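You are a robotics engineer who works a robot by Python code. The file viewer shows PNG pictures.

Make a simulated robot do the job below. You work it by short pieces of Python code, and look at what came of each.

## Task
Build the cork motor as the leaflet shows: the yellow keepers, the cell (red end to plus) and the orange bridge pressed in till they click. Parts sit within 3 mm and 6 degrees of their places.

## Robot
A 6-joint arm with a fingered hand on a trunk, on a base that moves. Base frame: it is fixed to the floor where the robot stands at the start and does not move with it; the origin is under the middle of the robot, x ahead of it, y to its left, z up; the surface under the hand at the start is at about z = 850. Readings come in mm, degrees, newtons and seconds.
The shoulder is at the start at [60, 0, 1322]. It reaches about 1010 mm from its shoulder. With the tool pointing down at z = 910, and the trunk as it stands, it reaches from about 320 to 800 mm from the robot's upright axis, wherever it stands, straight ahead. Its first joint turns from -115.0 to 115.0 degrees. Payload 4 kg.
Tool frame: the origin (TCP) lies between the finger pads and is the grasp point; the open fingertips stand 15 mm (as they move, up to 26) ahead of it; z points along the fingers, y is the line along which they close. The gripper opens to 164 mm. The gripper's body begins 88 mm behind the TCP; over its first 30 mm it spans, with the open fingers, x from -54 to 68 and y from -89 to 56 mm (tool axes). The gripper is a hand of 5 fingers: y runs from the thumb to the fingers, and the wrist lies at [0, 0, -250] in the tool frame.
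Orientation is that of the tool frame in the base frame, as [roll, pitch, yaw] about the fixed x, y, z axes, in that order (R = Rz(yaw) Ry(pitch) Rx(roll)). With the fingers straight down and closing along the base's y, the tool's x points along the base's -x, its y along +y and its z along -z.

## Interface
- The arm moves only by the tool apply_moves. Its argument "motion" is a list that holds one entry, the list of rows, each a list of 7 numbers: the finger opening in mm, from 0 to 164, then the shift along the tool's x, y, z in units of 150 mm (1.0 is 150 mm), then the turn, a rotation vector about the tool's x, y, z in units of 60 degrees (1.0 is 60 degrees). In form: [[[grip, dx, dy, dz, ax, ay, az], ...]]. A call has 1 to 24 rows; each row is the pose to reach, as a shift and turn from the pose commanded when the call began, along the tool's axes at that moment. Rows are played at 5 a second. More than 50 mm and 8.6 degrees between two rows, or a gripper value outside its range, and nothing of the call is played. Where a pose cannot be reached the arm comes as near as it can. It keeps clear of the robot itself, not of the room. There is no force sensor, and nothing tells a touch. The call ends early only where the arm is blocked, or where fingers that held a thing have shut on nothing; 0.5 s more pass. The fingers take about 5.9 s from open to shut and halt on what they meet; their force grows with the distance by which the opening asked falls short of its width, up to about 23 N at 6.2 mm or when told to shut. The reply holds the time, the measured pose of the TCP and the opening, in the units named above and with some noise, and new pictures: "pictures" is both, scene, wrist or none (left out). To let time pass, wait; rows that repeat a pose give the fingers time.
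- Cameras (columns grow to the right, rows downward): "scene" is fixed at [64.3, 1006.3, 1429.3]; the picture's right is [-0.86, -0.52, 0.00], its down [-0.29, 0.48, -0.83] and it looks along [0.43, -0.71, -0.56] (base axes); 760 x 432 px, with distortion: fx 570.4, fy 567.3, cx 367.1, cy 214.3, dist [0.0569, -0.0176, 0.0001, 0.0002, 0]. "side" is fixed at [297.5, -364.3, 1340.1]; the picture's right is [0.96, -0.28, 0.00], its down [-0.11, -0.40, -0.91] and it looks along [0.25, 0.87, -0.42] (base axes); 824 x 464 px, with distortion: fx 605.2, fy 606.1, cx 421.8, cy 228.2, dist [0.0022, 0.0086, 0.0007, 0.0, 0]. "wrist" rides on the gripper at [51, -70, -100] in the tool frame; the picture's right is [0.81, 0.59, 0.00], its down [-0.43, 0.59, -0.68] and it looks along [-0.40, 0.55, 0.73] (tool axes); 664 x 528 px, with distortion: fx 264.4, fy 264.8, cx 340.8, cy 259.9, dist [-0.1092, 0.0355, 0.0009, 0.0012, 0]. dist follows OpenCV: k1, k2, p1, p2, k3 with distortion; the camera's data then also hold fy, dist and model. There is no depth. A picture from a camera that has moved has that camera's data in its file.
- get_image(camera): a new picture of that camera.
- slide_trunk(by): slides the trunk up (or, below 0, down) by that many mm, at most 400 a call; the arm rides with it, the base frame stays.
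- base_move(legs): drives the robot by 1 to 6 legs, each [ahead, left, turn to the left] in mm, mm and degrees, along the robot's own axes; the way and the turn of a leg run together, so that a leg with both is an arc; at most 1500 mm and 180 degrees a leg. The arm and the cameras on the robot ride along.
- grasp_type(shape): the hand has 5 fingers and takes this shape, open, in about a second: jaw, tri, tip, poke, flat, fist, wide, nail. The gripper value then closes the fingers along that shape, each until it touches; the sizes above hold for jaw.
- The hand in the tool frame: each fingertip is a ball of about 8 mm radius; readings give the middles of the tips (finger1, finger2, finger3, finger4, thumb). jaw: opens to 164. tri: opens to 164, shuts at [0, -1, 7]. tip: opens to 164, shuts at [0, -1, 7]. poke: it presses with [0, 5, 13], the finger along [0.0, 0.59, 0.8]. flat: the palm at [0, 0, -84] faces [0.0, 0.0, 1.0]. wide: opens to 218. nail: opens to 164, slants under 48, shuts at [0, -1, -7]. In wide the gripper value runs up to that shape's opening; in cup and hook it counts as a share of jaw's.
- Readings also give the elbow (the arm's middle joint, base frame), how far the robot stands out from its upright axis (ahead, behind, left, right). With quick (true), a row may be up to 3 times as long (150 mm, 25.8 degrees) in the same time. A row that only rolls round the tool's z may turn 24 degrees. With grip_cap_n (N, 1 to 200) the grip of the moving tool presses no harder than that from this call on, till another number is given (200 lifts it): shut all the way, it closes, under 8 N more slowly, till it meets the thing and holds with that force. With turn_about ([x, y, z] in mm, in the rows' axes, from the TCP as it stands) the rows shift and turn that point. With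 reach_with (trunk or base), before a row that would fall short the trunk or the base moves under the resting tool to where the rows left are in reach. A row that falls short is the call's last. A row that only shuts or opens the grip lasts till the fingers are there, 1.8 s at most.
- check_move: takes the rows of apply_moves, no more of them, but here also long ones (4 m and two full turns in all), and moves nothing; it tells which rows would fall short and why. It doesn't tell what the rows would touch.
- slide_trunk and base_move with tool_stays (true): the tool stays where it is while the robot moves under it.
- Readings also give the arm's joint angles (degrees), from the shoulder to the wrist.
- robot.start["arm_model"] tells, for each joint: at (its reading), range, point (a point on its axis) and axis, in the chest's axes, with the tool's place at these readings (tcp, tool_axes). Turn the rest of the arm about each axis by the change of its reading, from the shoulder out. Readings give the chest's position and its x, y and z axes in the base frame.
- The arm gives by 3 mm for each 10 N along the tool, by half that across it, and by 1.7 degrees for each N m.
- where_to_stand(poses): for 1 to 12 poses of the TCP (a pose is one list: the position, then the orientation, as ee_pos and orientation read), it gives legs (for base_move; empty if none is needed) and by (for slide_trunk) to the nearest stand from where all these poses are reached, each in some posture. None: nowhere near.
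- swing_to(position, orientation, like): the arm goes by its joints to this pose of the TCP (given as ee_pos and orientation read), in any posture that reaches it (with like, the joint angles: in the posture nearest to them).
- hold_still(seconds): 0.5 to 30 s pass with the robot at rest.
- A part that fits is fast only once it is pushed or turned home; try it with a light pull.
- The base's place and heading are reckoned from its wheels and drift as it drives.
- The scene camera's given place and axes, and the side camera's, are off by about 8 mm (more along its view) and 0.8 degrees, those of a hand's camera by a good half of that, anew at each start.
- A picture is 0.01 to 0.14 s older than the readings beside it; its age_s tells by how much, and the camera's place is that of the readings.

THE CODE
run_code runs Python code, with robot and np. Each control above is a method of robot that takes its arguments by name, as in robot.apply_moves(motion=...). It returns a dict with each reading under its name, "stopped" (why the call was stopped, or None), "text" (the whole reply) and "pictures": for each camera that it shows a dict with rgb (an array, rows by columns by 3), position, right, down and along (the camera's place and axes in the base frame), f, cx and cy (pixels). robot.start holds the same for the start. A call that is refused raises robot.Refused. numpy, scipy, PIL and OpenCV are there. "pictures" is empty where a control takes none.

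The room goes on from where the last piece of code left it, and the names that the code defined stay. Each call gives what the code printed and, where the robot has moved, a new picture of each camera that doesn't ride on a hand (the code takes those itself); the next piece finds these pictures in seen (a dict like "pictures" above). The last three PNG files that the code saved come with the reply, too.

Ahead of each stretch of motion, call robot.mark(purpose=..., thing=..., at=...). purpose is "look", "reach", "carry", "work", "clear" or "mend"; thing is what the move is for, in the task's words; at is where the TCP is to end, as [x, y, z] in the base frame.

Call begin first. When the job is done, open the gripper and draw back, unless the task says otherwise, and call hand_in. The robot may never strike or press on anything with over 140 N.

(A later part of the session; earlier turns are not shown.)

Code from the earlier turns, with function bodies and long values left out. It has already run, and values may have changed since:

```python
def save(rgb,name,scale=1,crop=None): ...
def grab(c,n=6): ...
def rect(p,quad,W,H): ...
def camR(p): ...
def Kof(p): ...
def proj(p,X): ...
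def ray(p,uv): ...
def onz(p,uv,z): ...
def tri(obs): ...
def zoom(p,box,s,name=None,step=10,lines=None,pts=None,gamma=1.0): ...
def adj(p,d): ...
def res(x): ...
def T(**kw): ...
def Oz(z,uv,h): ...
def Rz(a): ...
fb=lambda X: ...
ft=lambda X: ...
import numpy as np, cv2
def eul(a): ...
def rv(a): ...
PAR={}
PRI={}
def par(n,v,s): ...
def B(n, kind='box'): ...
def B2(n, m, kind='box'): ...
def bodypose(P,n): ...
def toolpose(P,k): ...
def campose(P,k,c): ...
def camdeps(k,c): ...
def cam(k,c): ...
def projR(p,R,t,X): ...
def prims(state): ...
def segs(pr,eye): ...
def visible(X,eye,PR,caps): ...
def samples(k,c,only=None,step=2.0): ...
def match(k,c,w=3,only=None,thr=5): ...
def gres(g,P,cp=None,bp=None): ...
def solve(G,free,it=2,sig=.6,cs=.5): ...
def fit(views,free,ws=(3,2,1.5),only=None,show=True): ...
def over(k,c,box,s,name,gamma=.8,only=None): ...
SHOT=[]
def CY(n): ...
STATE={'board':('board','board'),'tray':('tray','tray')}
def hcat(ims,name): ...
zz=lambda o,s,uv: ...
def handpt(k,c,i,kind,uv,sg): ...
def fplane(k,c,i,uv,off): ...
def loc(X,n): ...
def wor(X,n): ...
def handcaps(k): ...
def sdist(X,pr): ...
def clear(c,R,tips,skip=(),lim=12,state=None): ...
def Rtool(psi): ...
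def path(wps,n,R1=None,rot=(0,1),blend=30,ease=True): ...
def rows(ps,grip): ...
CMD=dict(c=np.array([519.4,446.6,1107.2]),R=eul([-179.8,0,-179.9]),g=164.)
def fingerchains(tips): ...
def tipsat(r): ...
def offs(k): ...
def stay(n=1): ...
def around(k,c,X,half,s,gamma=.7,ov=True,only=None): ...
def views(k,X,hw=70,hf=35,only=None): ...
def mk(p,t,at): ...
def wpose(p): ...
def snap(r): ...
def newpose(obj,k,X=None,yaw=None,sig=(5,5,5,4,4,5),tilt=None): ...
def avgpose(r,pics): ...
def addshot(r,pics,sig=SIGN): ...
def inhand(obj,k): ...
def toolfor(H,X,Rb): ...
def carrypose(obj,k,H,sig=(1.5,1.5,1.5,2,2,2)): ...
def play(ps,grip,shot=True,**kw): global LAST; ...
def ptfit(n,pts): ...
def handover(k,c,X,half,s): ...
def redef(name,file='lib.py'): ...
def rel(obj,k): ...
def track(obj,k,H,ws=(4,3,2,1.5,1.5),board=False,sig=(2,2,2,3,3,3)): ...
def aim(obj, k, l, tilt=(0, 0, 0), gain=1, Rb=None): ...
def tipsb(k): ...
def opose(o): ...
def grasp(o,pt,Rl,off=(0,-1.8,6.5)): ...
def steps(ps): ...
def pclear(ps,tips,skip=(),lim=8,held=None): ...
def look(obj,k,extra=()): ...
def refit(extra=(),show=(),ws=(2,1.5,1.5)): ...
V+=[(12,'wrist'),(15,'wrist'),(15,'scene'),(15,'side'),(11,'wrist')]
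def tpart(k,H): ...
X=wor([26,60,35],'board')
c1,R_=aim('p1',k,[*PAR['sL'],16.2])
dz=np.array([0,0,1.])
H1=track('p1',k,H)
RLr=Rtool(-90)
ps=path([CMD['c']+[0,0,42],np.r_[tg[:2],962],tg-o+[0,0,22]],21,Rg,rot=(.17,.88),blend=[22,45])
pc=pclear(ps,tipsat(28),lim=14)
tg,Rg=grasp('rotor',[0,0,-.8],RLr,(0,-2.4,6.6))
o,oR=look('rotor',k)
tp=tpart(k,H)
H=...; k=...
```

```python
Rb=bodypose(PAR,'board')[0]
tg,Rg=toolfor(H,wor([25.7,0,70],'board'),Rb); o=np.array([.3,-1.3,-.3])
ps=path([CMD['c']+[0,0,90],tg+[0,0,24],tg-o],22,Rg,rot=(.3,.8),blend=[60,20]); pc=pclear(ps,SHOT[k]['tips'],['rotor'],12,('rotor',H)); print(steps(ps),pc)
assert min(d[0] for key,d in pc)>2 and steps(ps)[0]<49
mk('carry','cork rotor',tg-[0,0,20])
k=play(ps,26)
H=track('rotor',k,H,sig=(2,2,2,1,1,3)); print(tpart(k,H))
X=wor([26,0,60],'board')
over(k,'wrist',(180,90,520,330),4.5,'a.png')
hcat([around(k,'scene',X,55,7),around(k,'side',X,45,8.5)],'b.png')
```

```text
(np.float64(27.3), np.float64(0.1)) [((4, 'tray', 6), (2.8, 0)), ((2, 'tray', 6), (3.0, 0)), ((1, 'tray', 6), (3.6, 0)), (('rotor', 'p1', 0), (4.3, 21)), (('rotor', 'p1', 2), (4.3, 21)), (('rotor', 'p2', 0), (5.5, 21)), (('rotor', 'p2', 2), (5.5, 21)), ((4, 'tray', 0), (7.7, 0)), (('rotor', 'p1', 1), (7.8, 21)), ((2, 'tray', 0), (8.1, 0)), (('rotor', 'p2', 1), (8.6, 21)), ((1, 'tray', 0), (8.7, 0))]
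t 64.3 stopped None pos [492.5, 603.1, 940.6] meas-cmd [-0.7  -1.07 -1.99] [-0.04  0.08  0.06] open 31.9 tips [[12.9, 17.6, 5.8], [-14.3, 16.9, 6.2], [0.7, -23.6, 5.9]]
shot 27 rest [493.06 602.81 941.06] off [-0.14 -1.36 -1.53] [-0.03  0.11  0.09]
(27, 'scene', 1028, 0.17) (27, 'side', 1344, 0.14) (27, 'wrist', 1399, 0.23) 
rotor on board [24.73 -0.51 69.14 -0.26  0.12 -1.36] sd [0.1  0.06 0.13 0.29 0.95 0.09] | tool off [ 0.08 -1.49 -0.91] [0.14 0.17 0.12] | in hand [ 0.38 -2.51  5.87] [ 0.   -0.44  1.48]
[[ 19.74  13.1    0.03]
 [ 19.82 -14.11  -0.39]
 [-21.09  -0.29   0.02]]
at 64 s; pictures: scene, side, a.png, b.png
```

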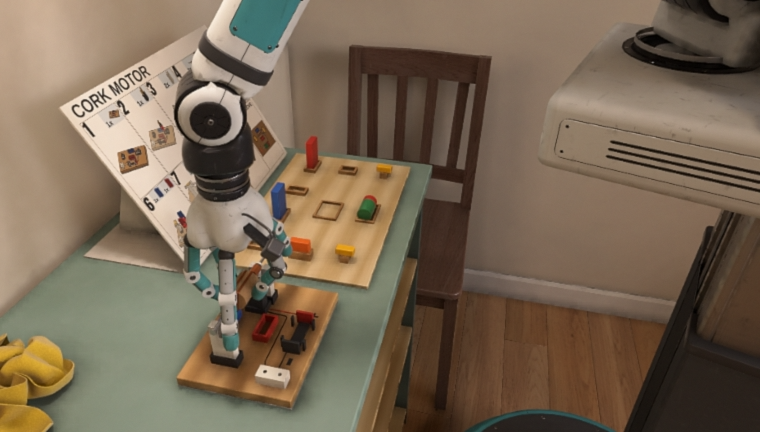

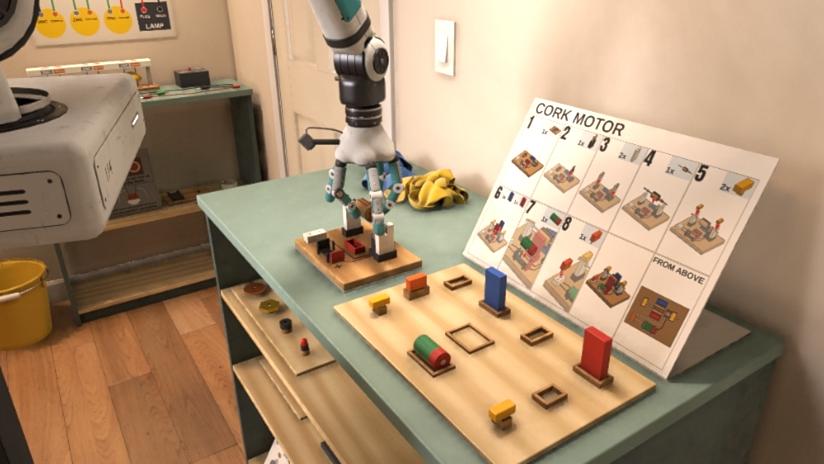

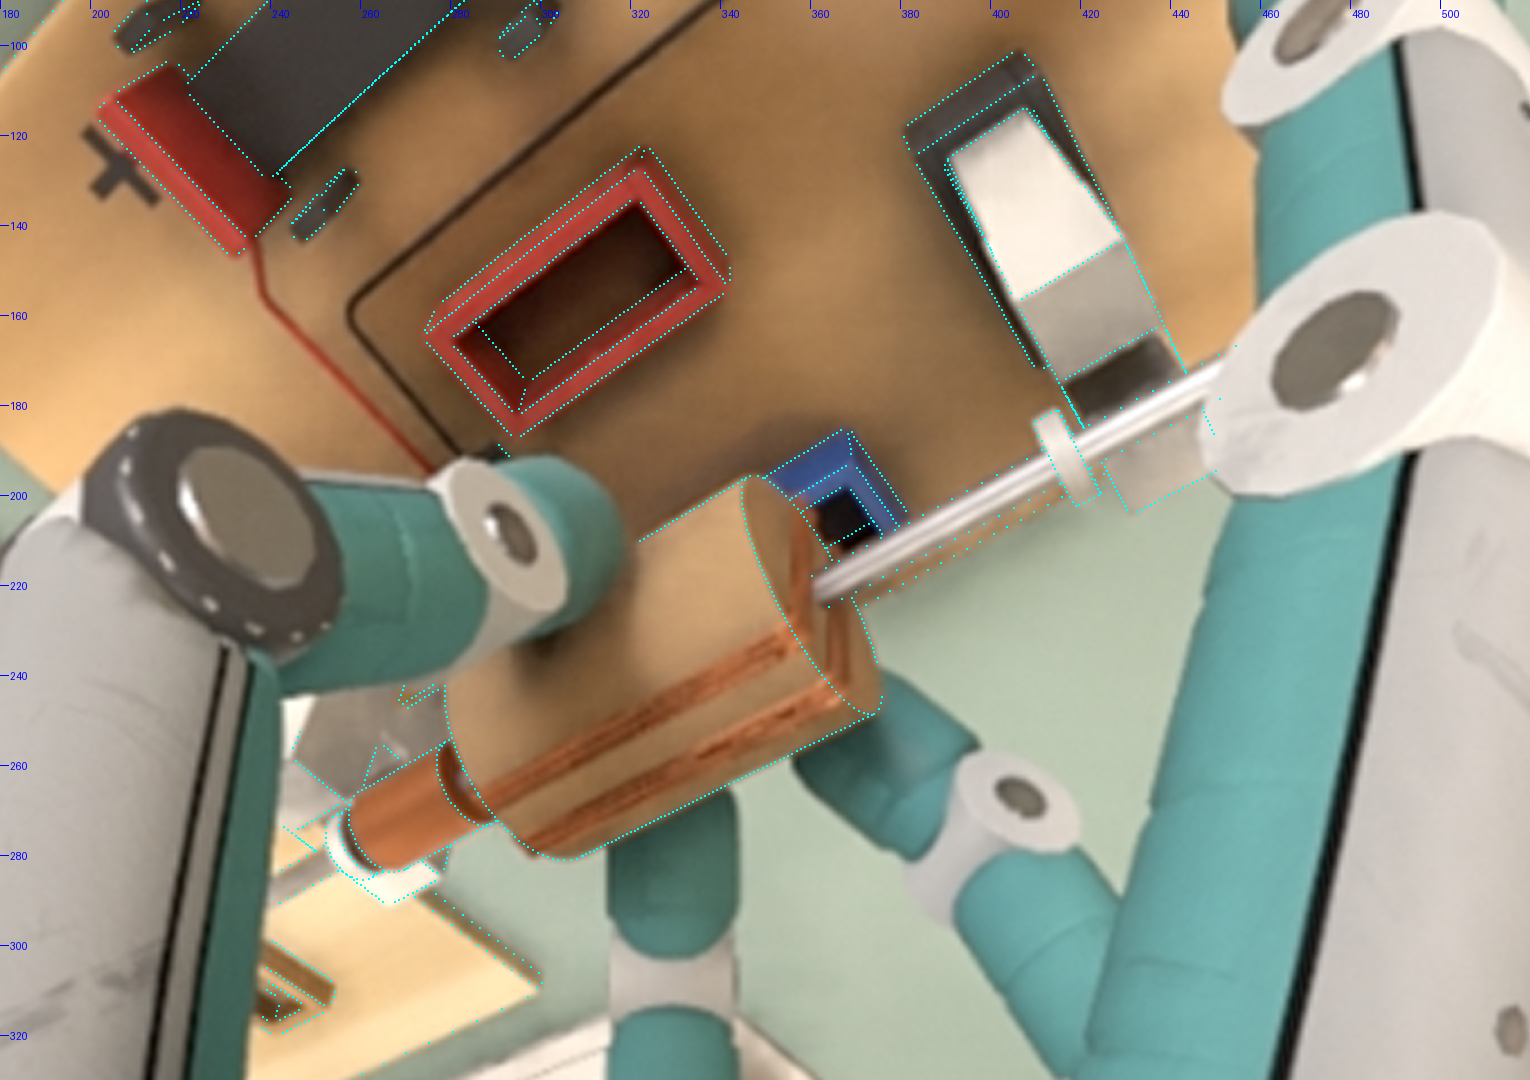

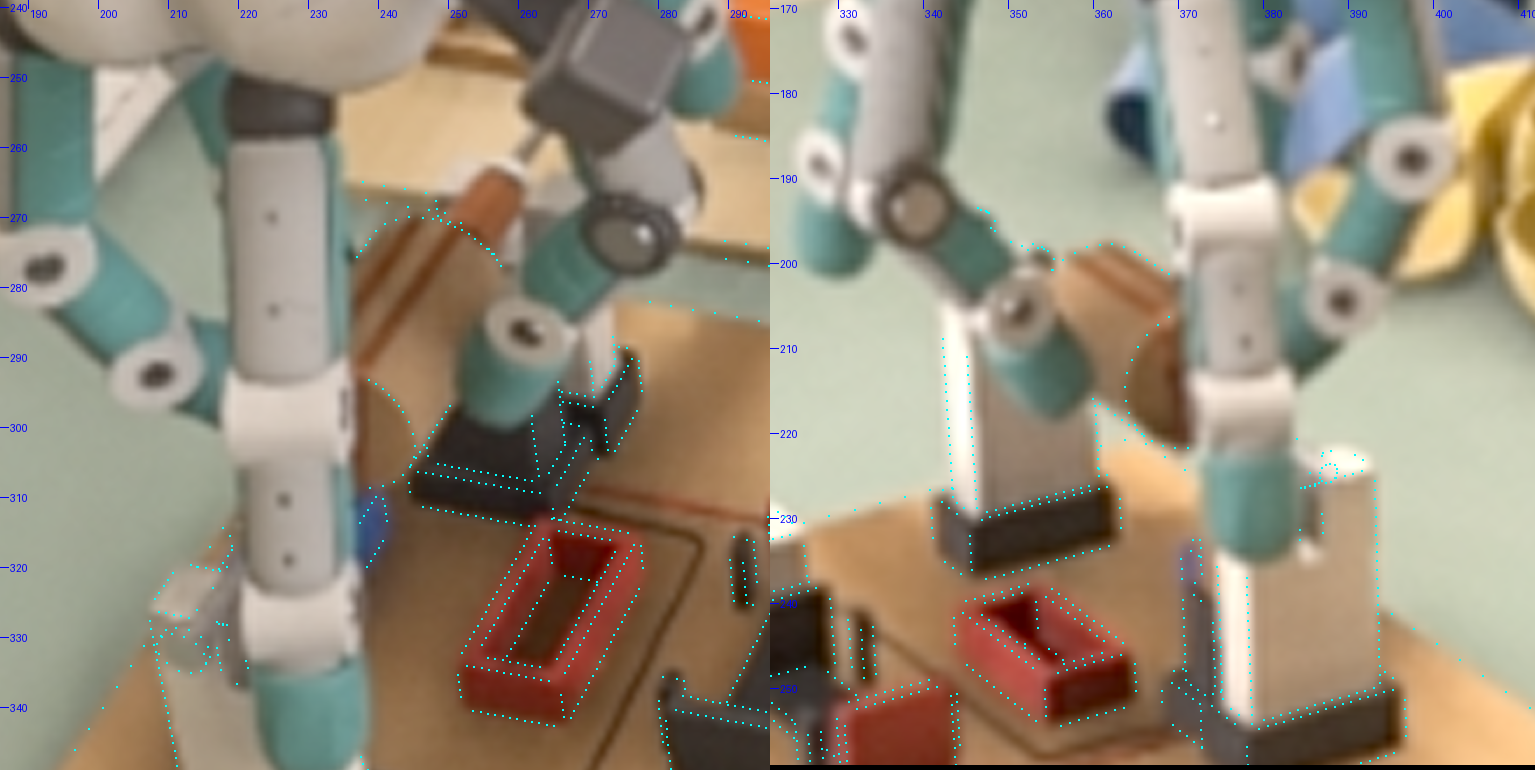

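```python
def onb(obj,l): R,t=opose(obj); return loc(t+R@np.array(l,float),STATE['board'][1])
V+=[(27,'wrist'),(24,'wrist'),(26,'scene')]
for o_ in('p1','p2'):
    n_=STATE[o_][1]; PRI[n_]=(np.r_[PAR[n_][:2],PAR['board'][2],0,0,PAR[n_][5]],np.array([1,1,.4,.2,.2,2]))
refit(extra=[(27,'scene'),(27,'side'),(19,'scene'),(19,'side'),(23,'wrist'),(23,'side'),(18,'wrist')],show=['board','c_wrist'])
sLt,sRt=onb('p1',[0,0,60]),onb('p2',[0,0,60]); print(sLt,sRt,onb('rotor',[0,60,0]),onb('rotor',[0,-60,0]))
mid=(sLt+sRt)/2; yw=-np.degrees(np.arctan2(sLt[0]-sRt[0],sLt[1]-sRt[1]))
H=inhand('rotor',k); ry=rel('rotor',k)[4]
c1,R_=aim('rotor',k,[mid[0],mid[1],68.3],(0,ry,yw))
k=play([(c1,R_),(c1-1.5*dz,R_),(c1-4*dz,R_),(c1-6*dz,R_)],26)
H=track('rotor',k,H,sig=(2,2,2,1,1,3)); print(onb('rotor',[0,60,0]),onb('rotor',[0,-60,0]))
over(k,'wrist',(180,90,520,330),4.5,'a.png')
```

```text
board [466.88 595.73 866.73  -0.    -0.03  16.68] [0.24 0.25 0.25 0.02 0.02 0.05]
c_wrist [ 5.83  0.46 -6.4  -0.03  0.02 -0.27] [0.21 0.24 0.26 0.03 0.04 0.05]
[25.95 59.61 60.02] [ 25.39 -60.27  59.99] [26.18 59.48 68.82] [ 23.36 -60.48  69.33]
t 65.5 stopped None pos [495.7, 602.7, 933.2] meas-cmd [ 1.69 -1.91 -2.62] [-0.24 -0.09  0.08] open 31.9 tips [[12.9, 17.6, 5.8], [-14.3, 16.9, 6.2], [0.7, -23.6, 5.9]]
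shot 28 rest [495.06 603.15 933.94] off [ 1.05 -1.46 -1.88] [-0.22  0.03  0.  ]
(28, 'scene', 1026, 0.16) (28, 'side', 1331, 0.13) (28, 'wrist', 1437, 0.2) 
rotor on board [26.21 -0.9  61.16 -0.31  0.16 -0.33] sd [0.09 0.06 0.12 0.3  0.95 0.09] | tool off [ 0.65 -1.63 -2.07] [-0.18  0.13  0.07] | in hand [ 0.23 -2.48  5.87] [ 0.   -0.06  0.  ]
[26.56 59.1  60.83] [ 25.87 -60.9   61.49]
at 66 s; pictures: scene, side, a.png
```

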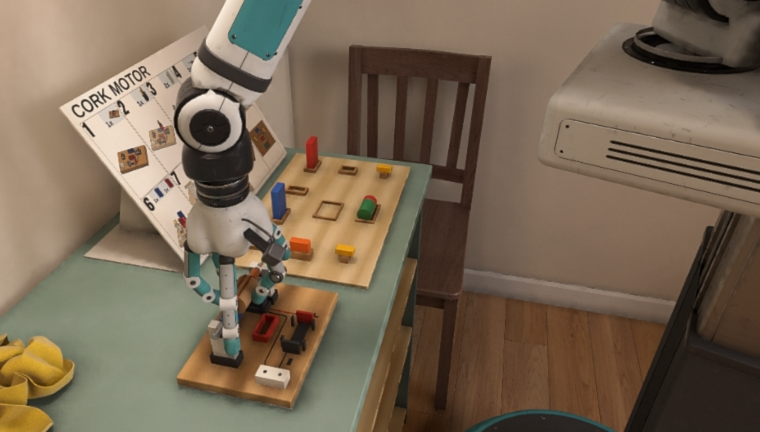

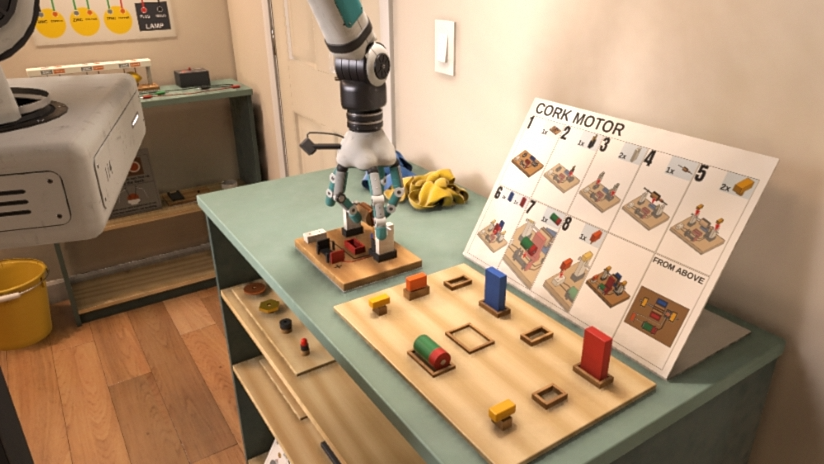

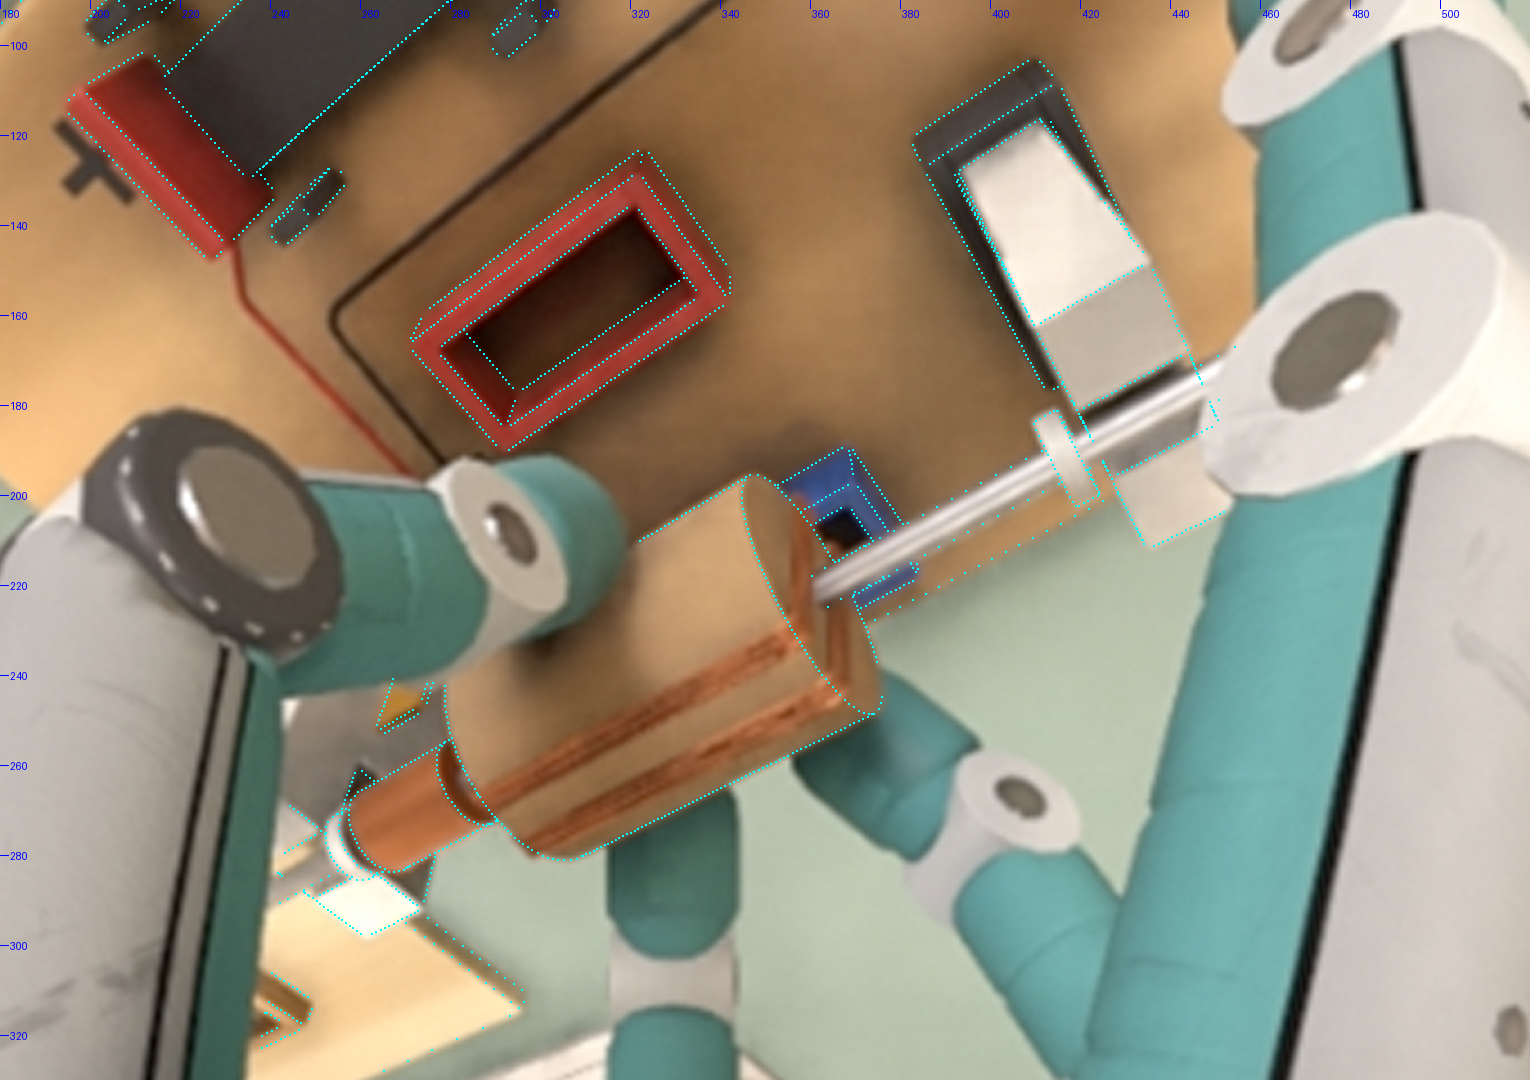

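```python
c1,R_=aim('rotor',k,[mid[0],mid[1],60],gain=0); c2,_=aim('rotor',k,[mid[0],mid[1],50.2],gain=0)
k=play([(c1,R_),(c1-2*dz,R_),(c1-5*dz,R_),(c1-8*dz,R_),(c2,R_)],26)
H=track('rotor',k,H,sig=(2,2,2,1,1,3)); print(onb('rotor',[0,60,0]),onb('rotor',[0,-60,0]))
if rel('rotor',k)[2]<52.5:
    mk('clear','cork rotor',c2)
    k=play(stay(1),43)
    track('rotor',k,None,sig=(2,2,2,1,1,3)); print(onb('rotor',[0,60,0]),onb('rotor',[0,-60,0]),tipsb(k))
over(k,'wrist',(180,90,520,330),4.5,'a.png')
```

```text
t 67.0 stopped None pos [491.2, 603.3, 925.3] meas-cmd [-2.13 -1.7   0.44] [-0.24 -0.09 -0.02] open 32.1 tips [[12.9, 17.6, 5.8], [-14.2, 18.0, 6.9], [0.7, -23.6, 5.9]]
shot 29 rest [491.61 603.22 924.86] off [-1.72 -1.78  0.  ] [-0.22  0.01  0.01]
(29, 'scene', 974, 0.17) (29, 'side', 1315, 0.13) (29, 'wrist', 1408, 0.24) 
rotor on board [23.52  0.34 51.77 -0.45  0.21  0.63] sd [0.11 0.06 0.13 0.32 0.94 0.1 ] | tool off [-1.53 -1.92 -0.59] [-0.17  0.16  0.07] | in hand [ 0.55 -2.44  5.78] [ 0.01 -0.16 -0.96]
[22.86 60.33 51.3 ] [ 24.18 -59.65  52.23]
t 68.5 stopped None pos [491.3, 603.3, 925.6] meas-cmd [-2.03 -1.7   0.74] [-0.24 -0.09 -0.02] open 41.9 tips [[17.3, 23.6, 5.8], [-16.7, 22.8, 6.3], [-0.2, -28.9, 7.0]]
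shot 30 rest [491.67 603.27 925.17] off [-1.66 -1.72  0.31] [-0.22  0.01  0.01]
(30, 'scene', 969, 0.18) (30, 'side', 1326, 0.14) (30, 'wrist', 1512, 0.25) 
rotor on board [24.97  0.58 48.64  0.08  0.2  -0.12] sd [0.07 0.05 0.1  0.3  0.95 0.08] | tool off [-1.41 -1.92 -0.21] [-0.13  0.2   0.06] | in hand [ 0.8  -1.08  9.28] 
[25.1  60.58 48.72] [ 24.84 -59.42  48.55] [[ -11.35  105.94   64.08]
 [  49.29   17.64   51.91]
 [  49.26  -16.37   51.52]
 [  -5.62 -107.59   63.69]
 [  -2.81   -1.04   51.1 ]]
at 68 s; pictures: scene, side, a.png
```

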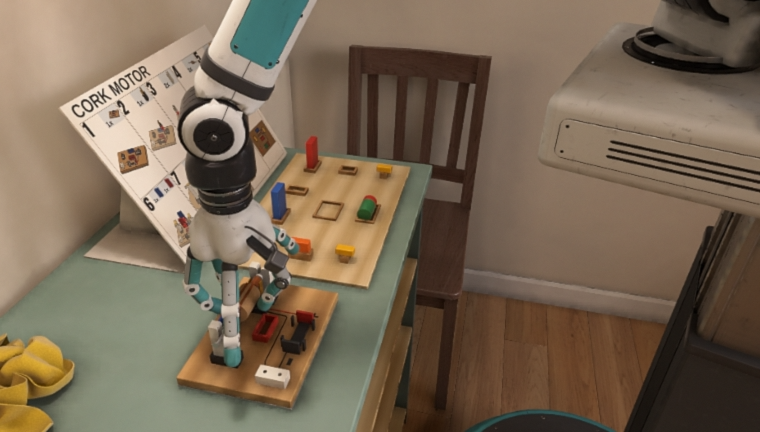

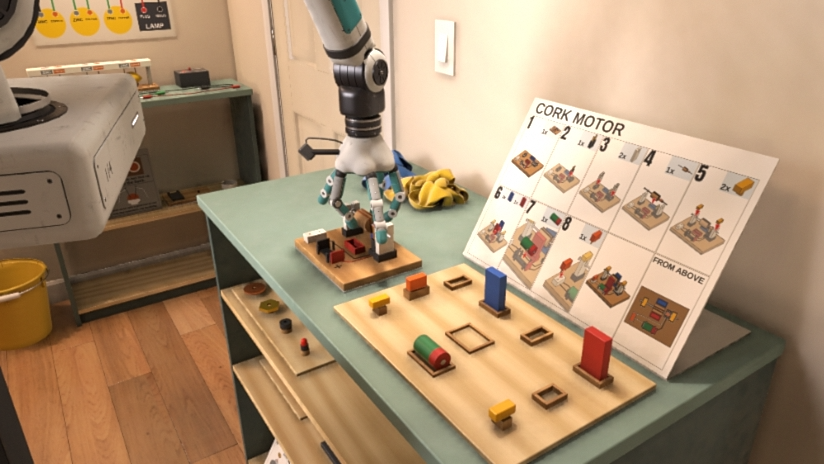

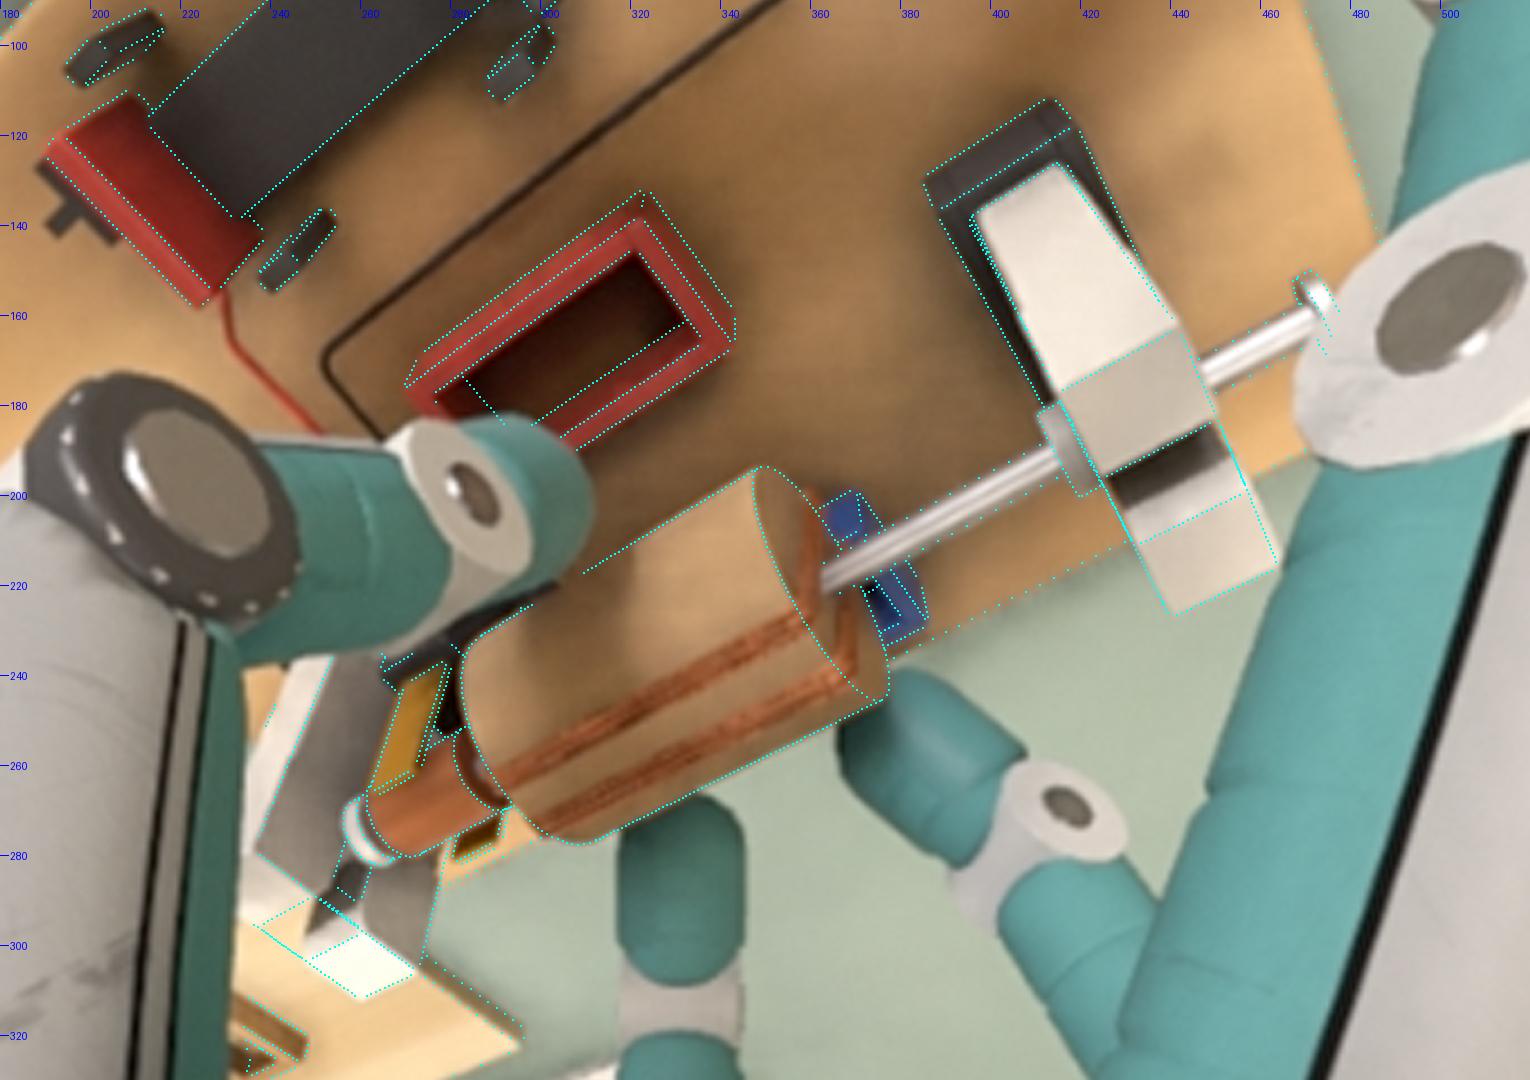

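```python
RLk=Rtool(180)
tg,Rg=grasp('k2',[0,0,-5.3],RLk); print(tg,clear(tg,Rg,tipsat(21)))
o=np.array([.3,-1.3,0])
ps=path([CMD['c']+Rb@[3,0,44],np.r_[tg[:2],962],tg-o+[0,0,20]],19,Rg,rot=(.17,.9),blend=[22,45]); pc=pclear(ps,tipsat(29),lim=10); print(steps(ps),pc)
assert min(d[0] for key,d in pc)>1 and steps(ps)[0]<49 and steps(ps)[1]<8.5
mk('reach','yellow keeper',tg)
k=play(ps,[43]*4+[25]*15)
o,oR=look('k2',k)
views(k,tg-[0,0,10],60,30)
```

```text
[464.08 394.78 882.33] [((4, 'tray', 10), 3.2), ((2, 'tray', 10), 3.5), ((1, 'tray', 10), 3.6), ((1, 'k2', 0), 4.1), ((2, 'k2', 0), 4.1), ((4, 'k2', 0), 4.5), ((1, 'tray', 0), 10.6), ((2, 'tray', 0), 10.6), ((4, 'tray', 0), 10.6)]
(np.float64(23.0), np.float64(7.7)) [((4, 'rotor', 0), (2.9, 0)), ((1, 'rotor', 0), (3.1, 0)), ((2, 'rotor', 0), (4.0, 0))]
t 72.6 stopped None pos [464.9, 393.8, 901.8] meas-cmd [ 1.12 -2.28 -0.53] [-0.15  0.16  0.07] open 25.0 tips [[11.4, 17.3, 5.8], [-12.0, 16.1, 7.2], [0.3, -20.2, 6.2]]
shot 31 rest [465.07 393.97 901.61] off [ 1.3  -2.1  -0.71] [-0.18  0.13  0.11]
k2 [463.61 396.47 881.16  -0.17  -0.09  17.71] [0.09 0.11 0.13 0.29 0.28 0.59] tool off [ 0.58 -1.62 -0.31] [0.01 0.16 0.05] n [-0.71  0.48  0.41  0.18  0.03 -0.06]
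at 73 s; pictures: scene, side, a.png, b.png
```

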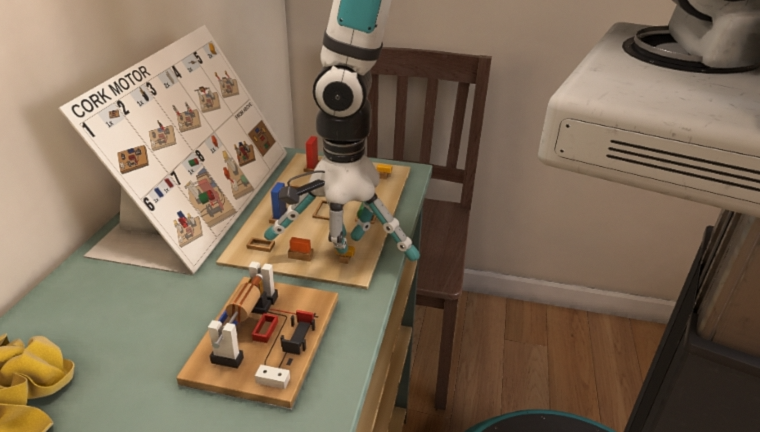

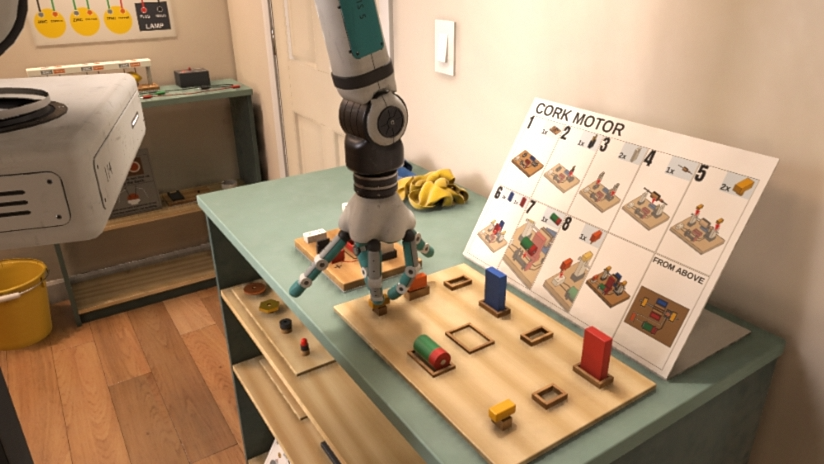

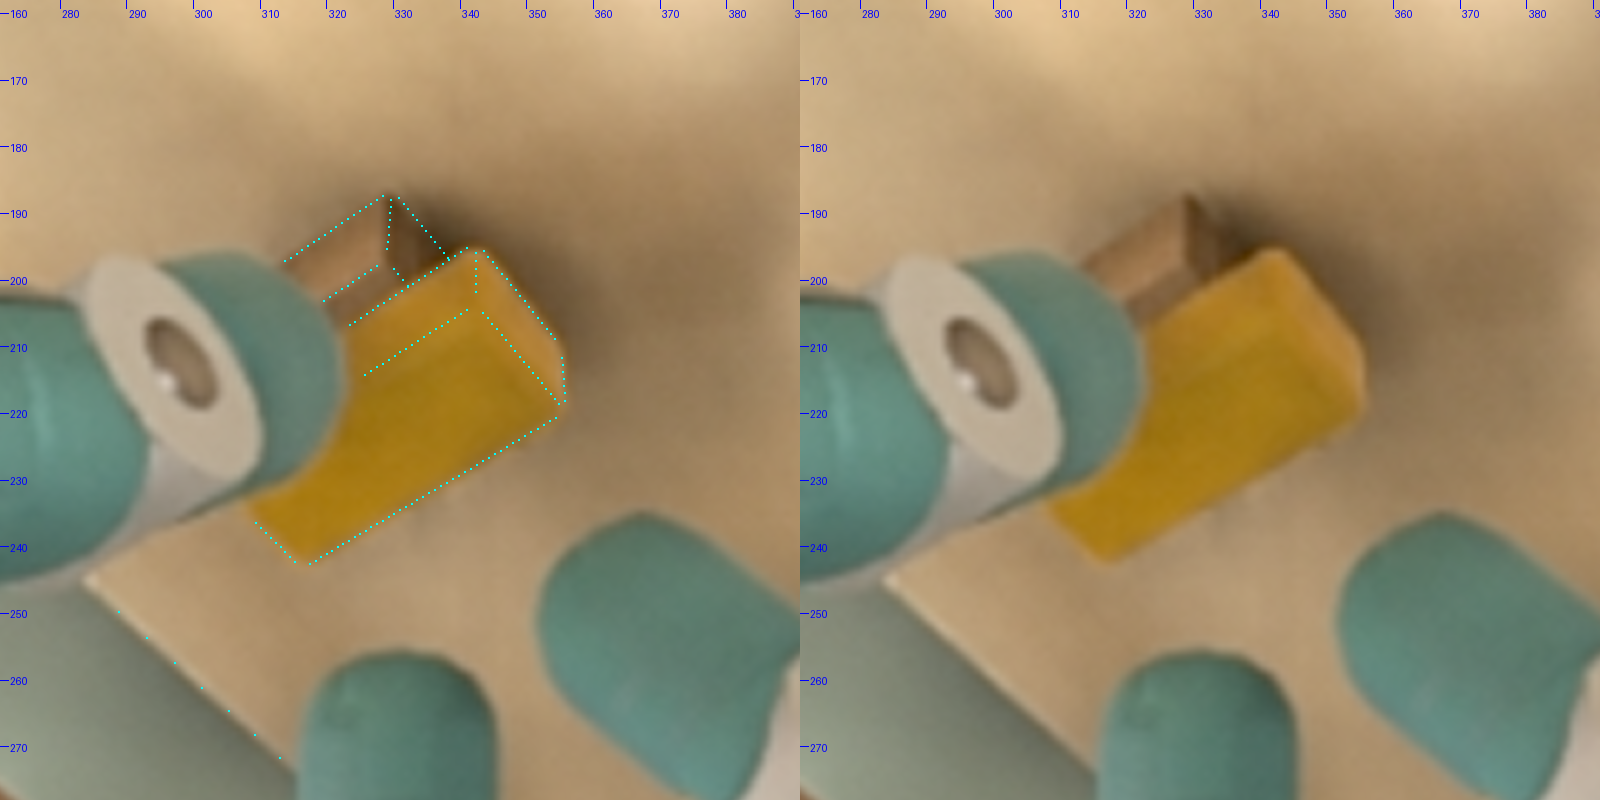

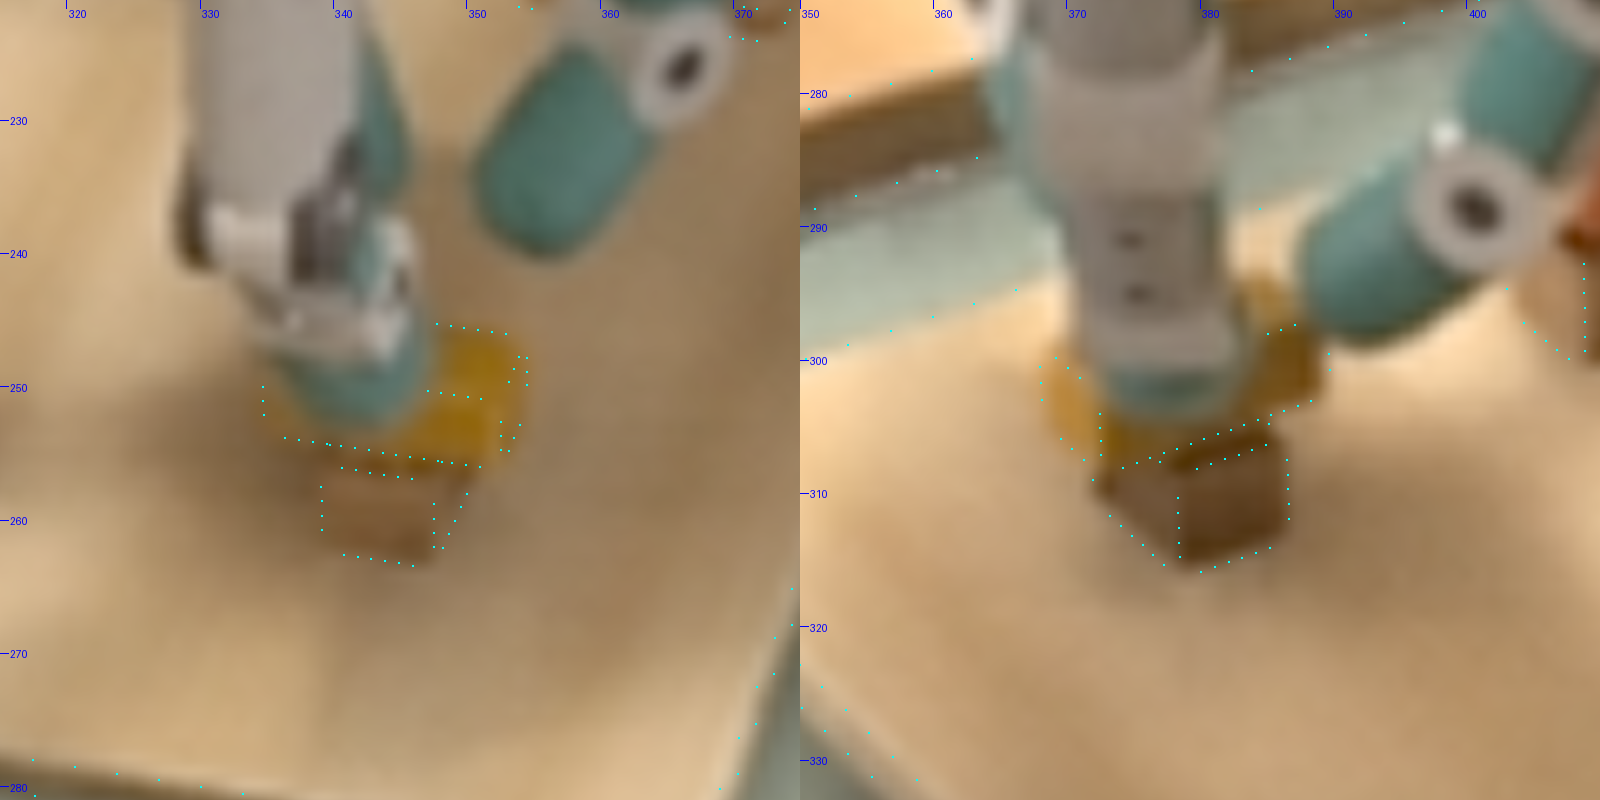

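```python
tg,Rg=grasp('k2',[0,0,-5.2],RLk,(0,-1.6,6.3))
k=play(path([tg-[.6,-1.3,.2]],4,Rg),23)
o,oR=look('k2',k); H=inhand('k2',k); tp=tpart(k,H); print(tp,H[1])
if .2<H[1][2]<2.0:
    k=play(stay(1),8,grip_cap_n=8)
    H=track('k2',k,None,sig=(2,2,2,4,4,3)); print(tpart(k,H))
views(k,tg-[0,0,10],60,30)
```

```text
t 73.7 stopped None pos [462.3, 394.7, 881.6] meas-cmd [-1.2  -1.53 -0.46] [-0.13  0.06  0.09] open 22.9 tips [[12.3, 16.2, 6.0], [-10.8, 14.6, 6.7], [0.5, -19.1, 5.2]]
shot 32 rest [462.52 394.82 881.71] off [-0.98 -1.41 -0.34] [-0.14  0.13  0.1 ]
k2 [463.52 396.65 881.21  -0.38  -0.11  17.55] [0.08 0.11 0.12 0.27 0.28 0.43] tool off [-0.33 -1.15 -0.85] [-0.12  0.24  0.01] n [ 0.65  0.26 -0.51  0.03  0.11 -0.09]
[[ 11.52 -17.51  -6.18]
 [-11.59 -15.98  -6.76]
 [ -0.38  17.75  -5.1 ]] [ 0.8  -1.38 -0.02]
at 74 s; pictures: scene, side, a.png, b.png
```

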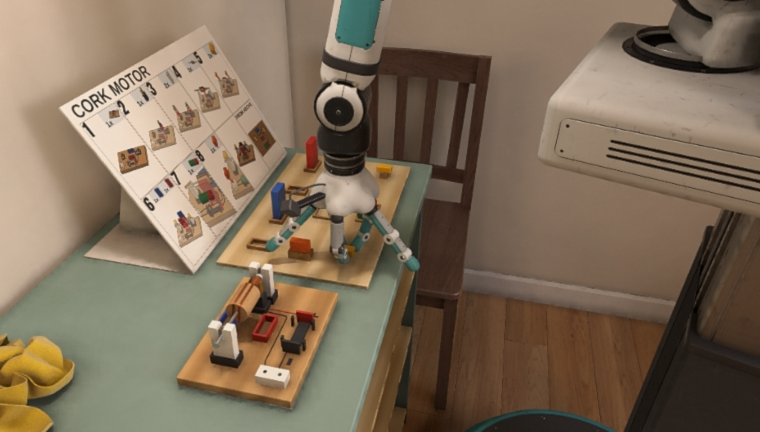

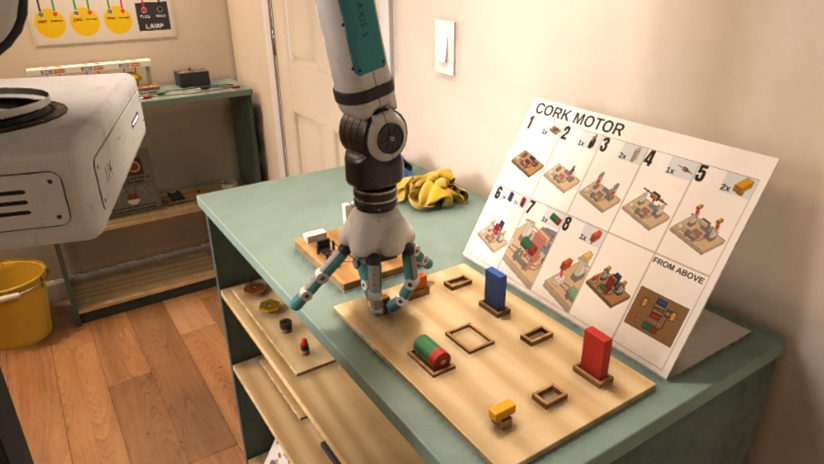

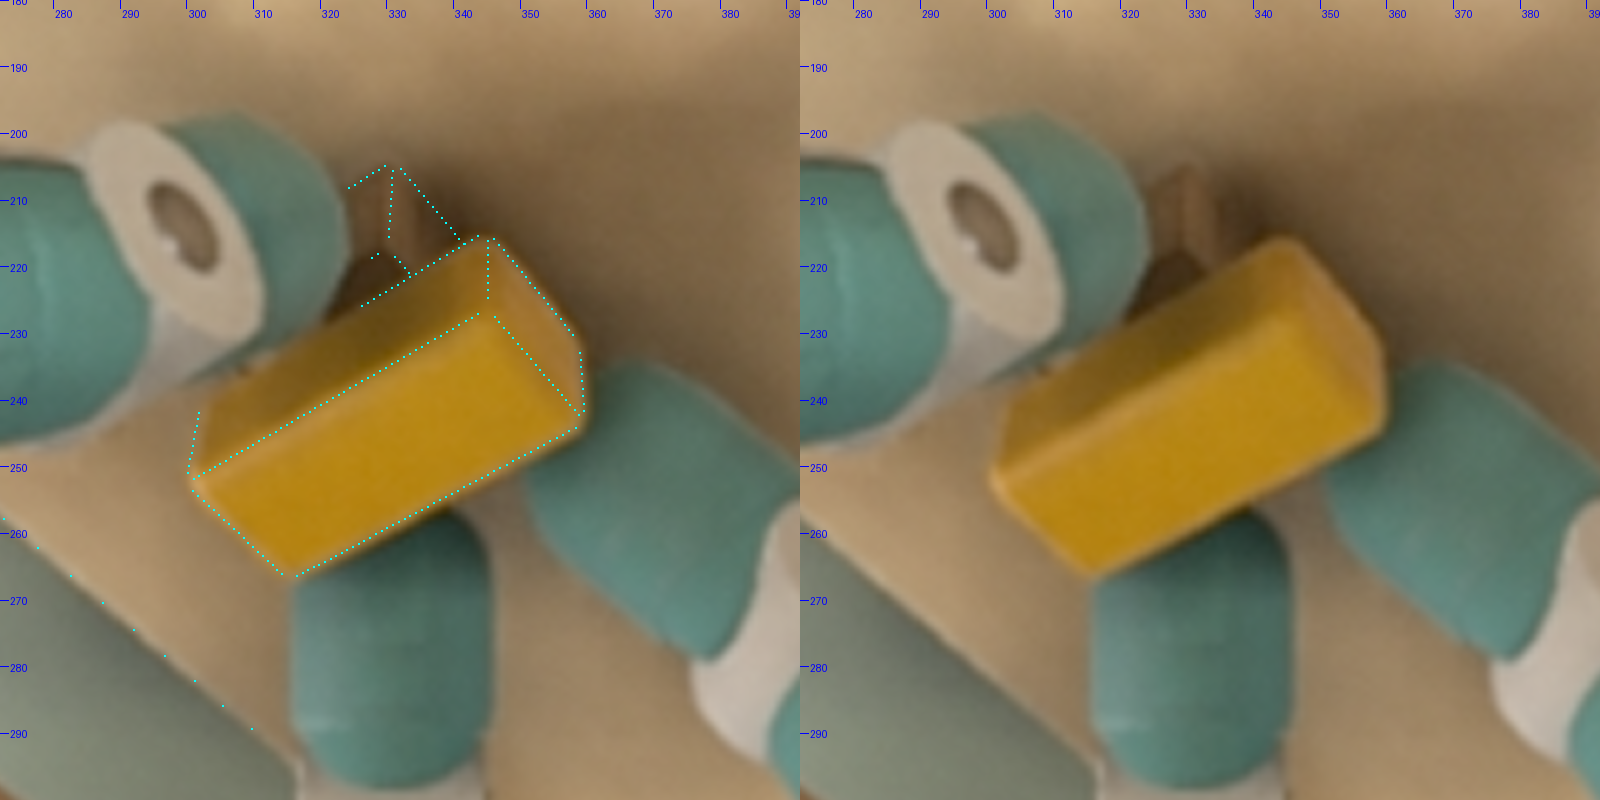

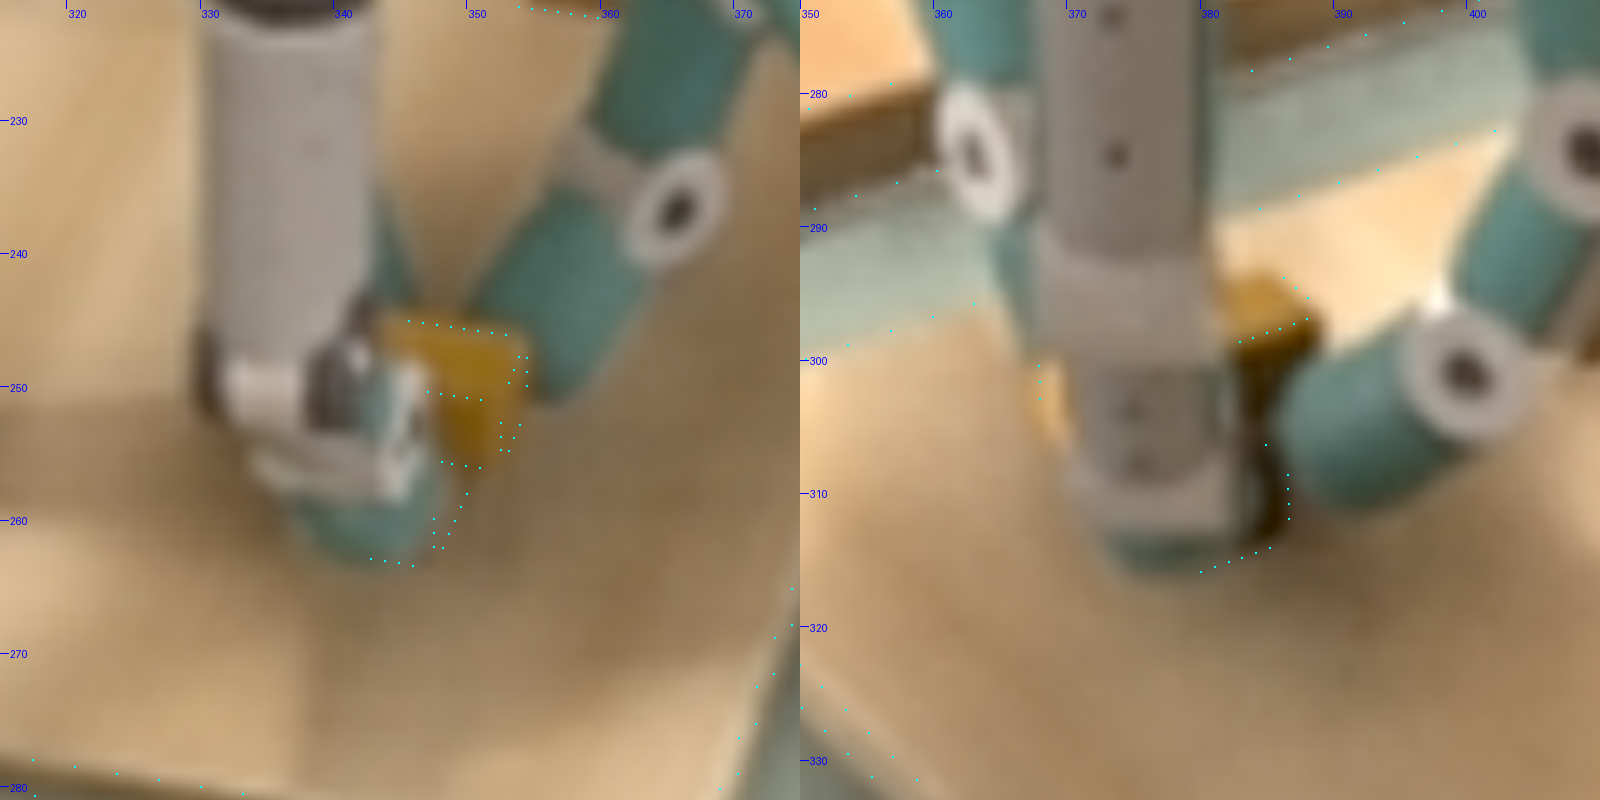

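```python
c1=CMD['c']+[.5,.1,1.0]
k=play([(c1,CMD['R'])]*2,8,grip_cap_n=8)
H=track('k2',k,None,sig=(2,2,2,4,4,3)); print(tpart(k,H))
views(k,tg-[0,0,10],60,30)
```

```text
t 74.6 stopped None pos [463.3, 394.2, 883.1] meas-cmd [-0.7  -2.13  0.04] [-0.25  0.13 -0.01] open 15.1 tips [[8.2, 12.0, 6.5], [-8.6, 11.6, 6.7], [0.6, -15.8, 5.5]]
shot 33 rest [463.74 395.04 883.9 ] off [-0.26 -1.29  0.85] [-0.18  0.12  0.01]
(33, 'scene', 1007, 0.16) (33, 'side', 1002, 0.13) (33, 'wrist', 677, 0.3) 
k2 on board [ -60.22 -189.41   15.32   -2.33    0.21    0.78] sd [0.17 0.32 0.42 0.99 1.34 0.87] | tool off [-0.45 -1.49 -0.2 ] [-0.12  0.28 -0.03] | in hand [ 0.67 -2.07  0.79] 
[[  7.57 -13.8   -6.28]
 [ -9.23 -13.46  -6.44]
 [ -0.13  13.91  -4.15]]
at 75 s; pictures: scene, side, a.png, b.png
```

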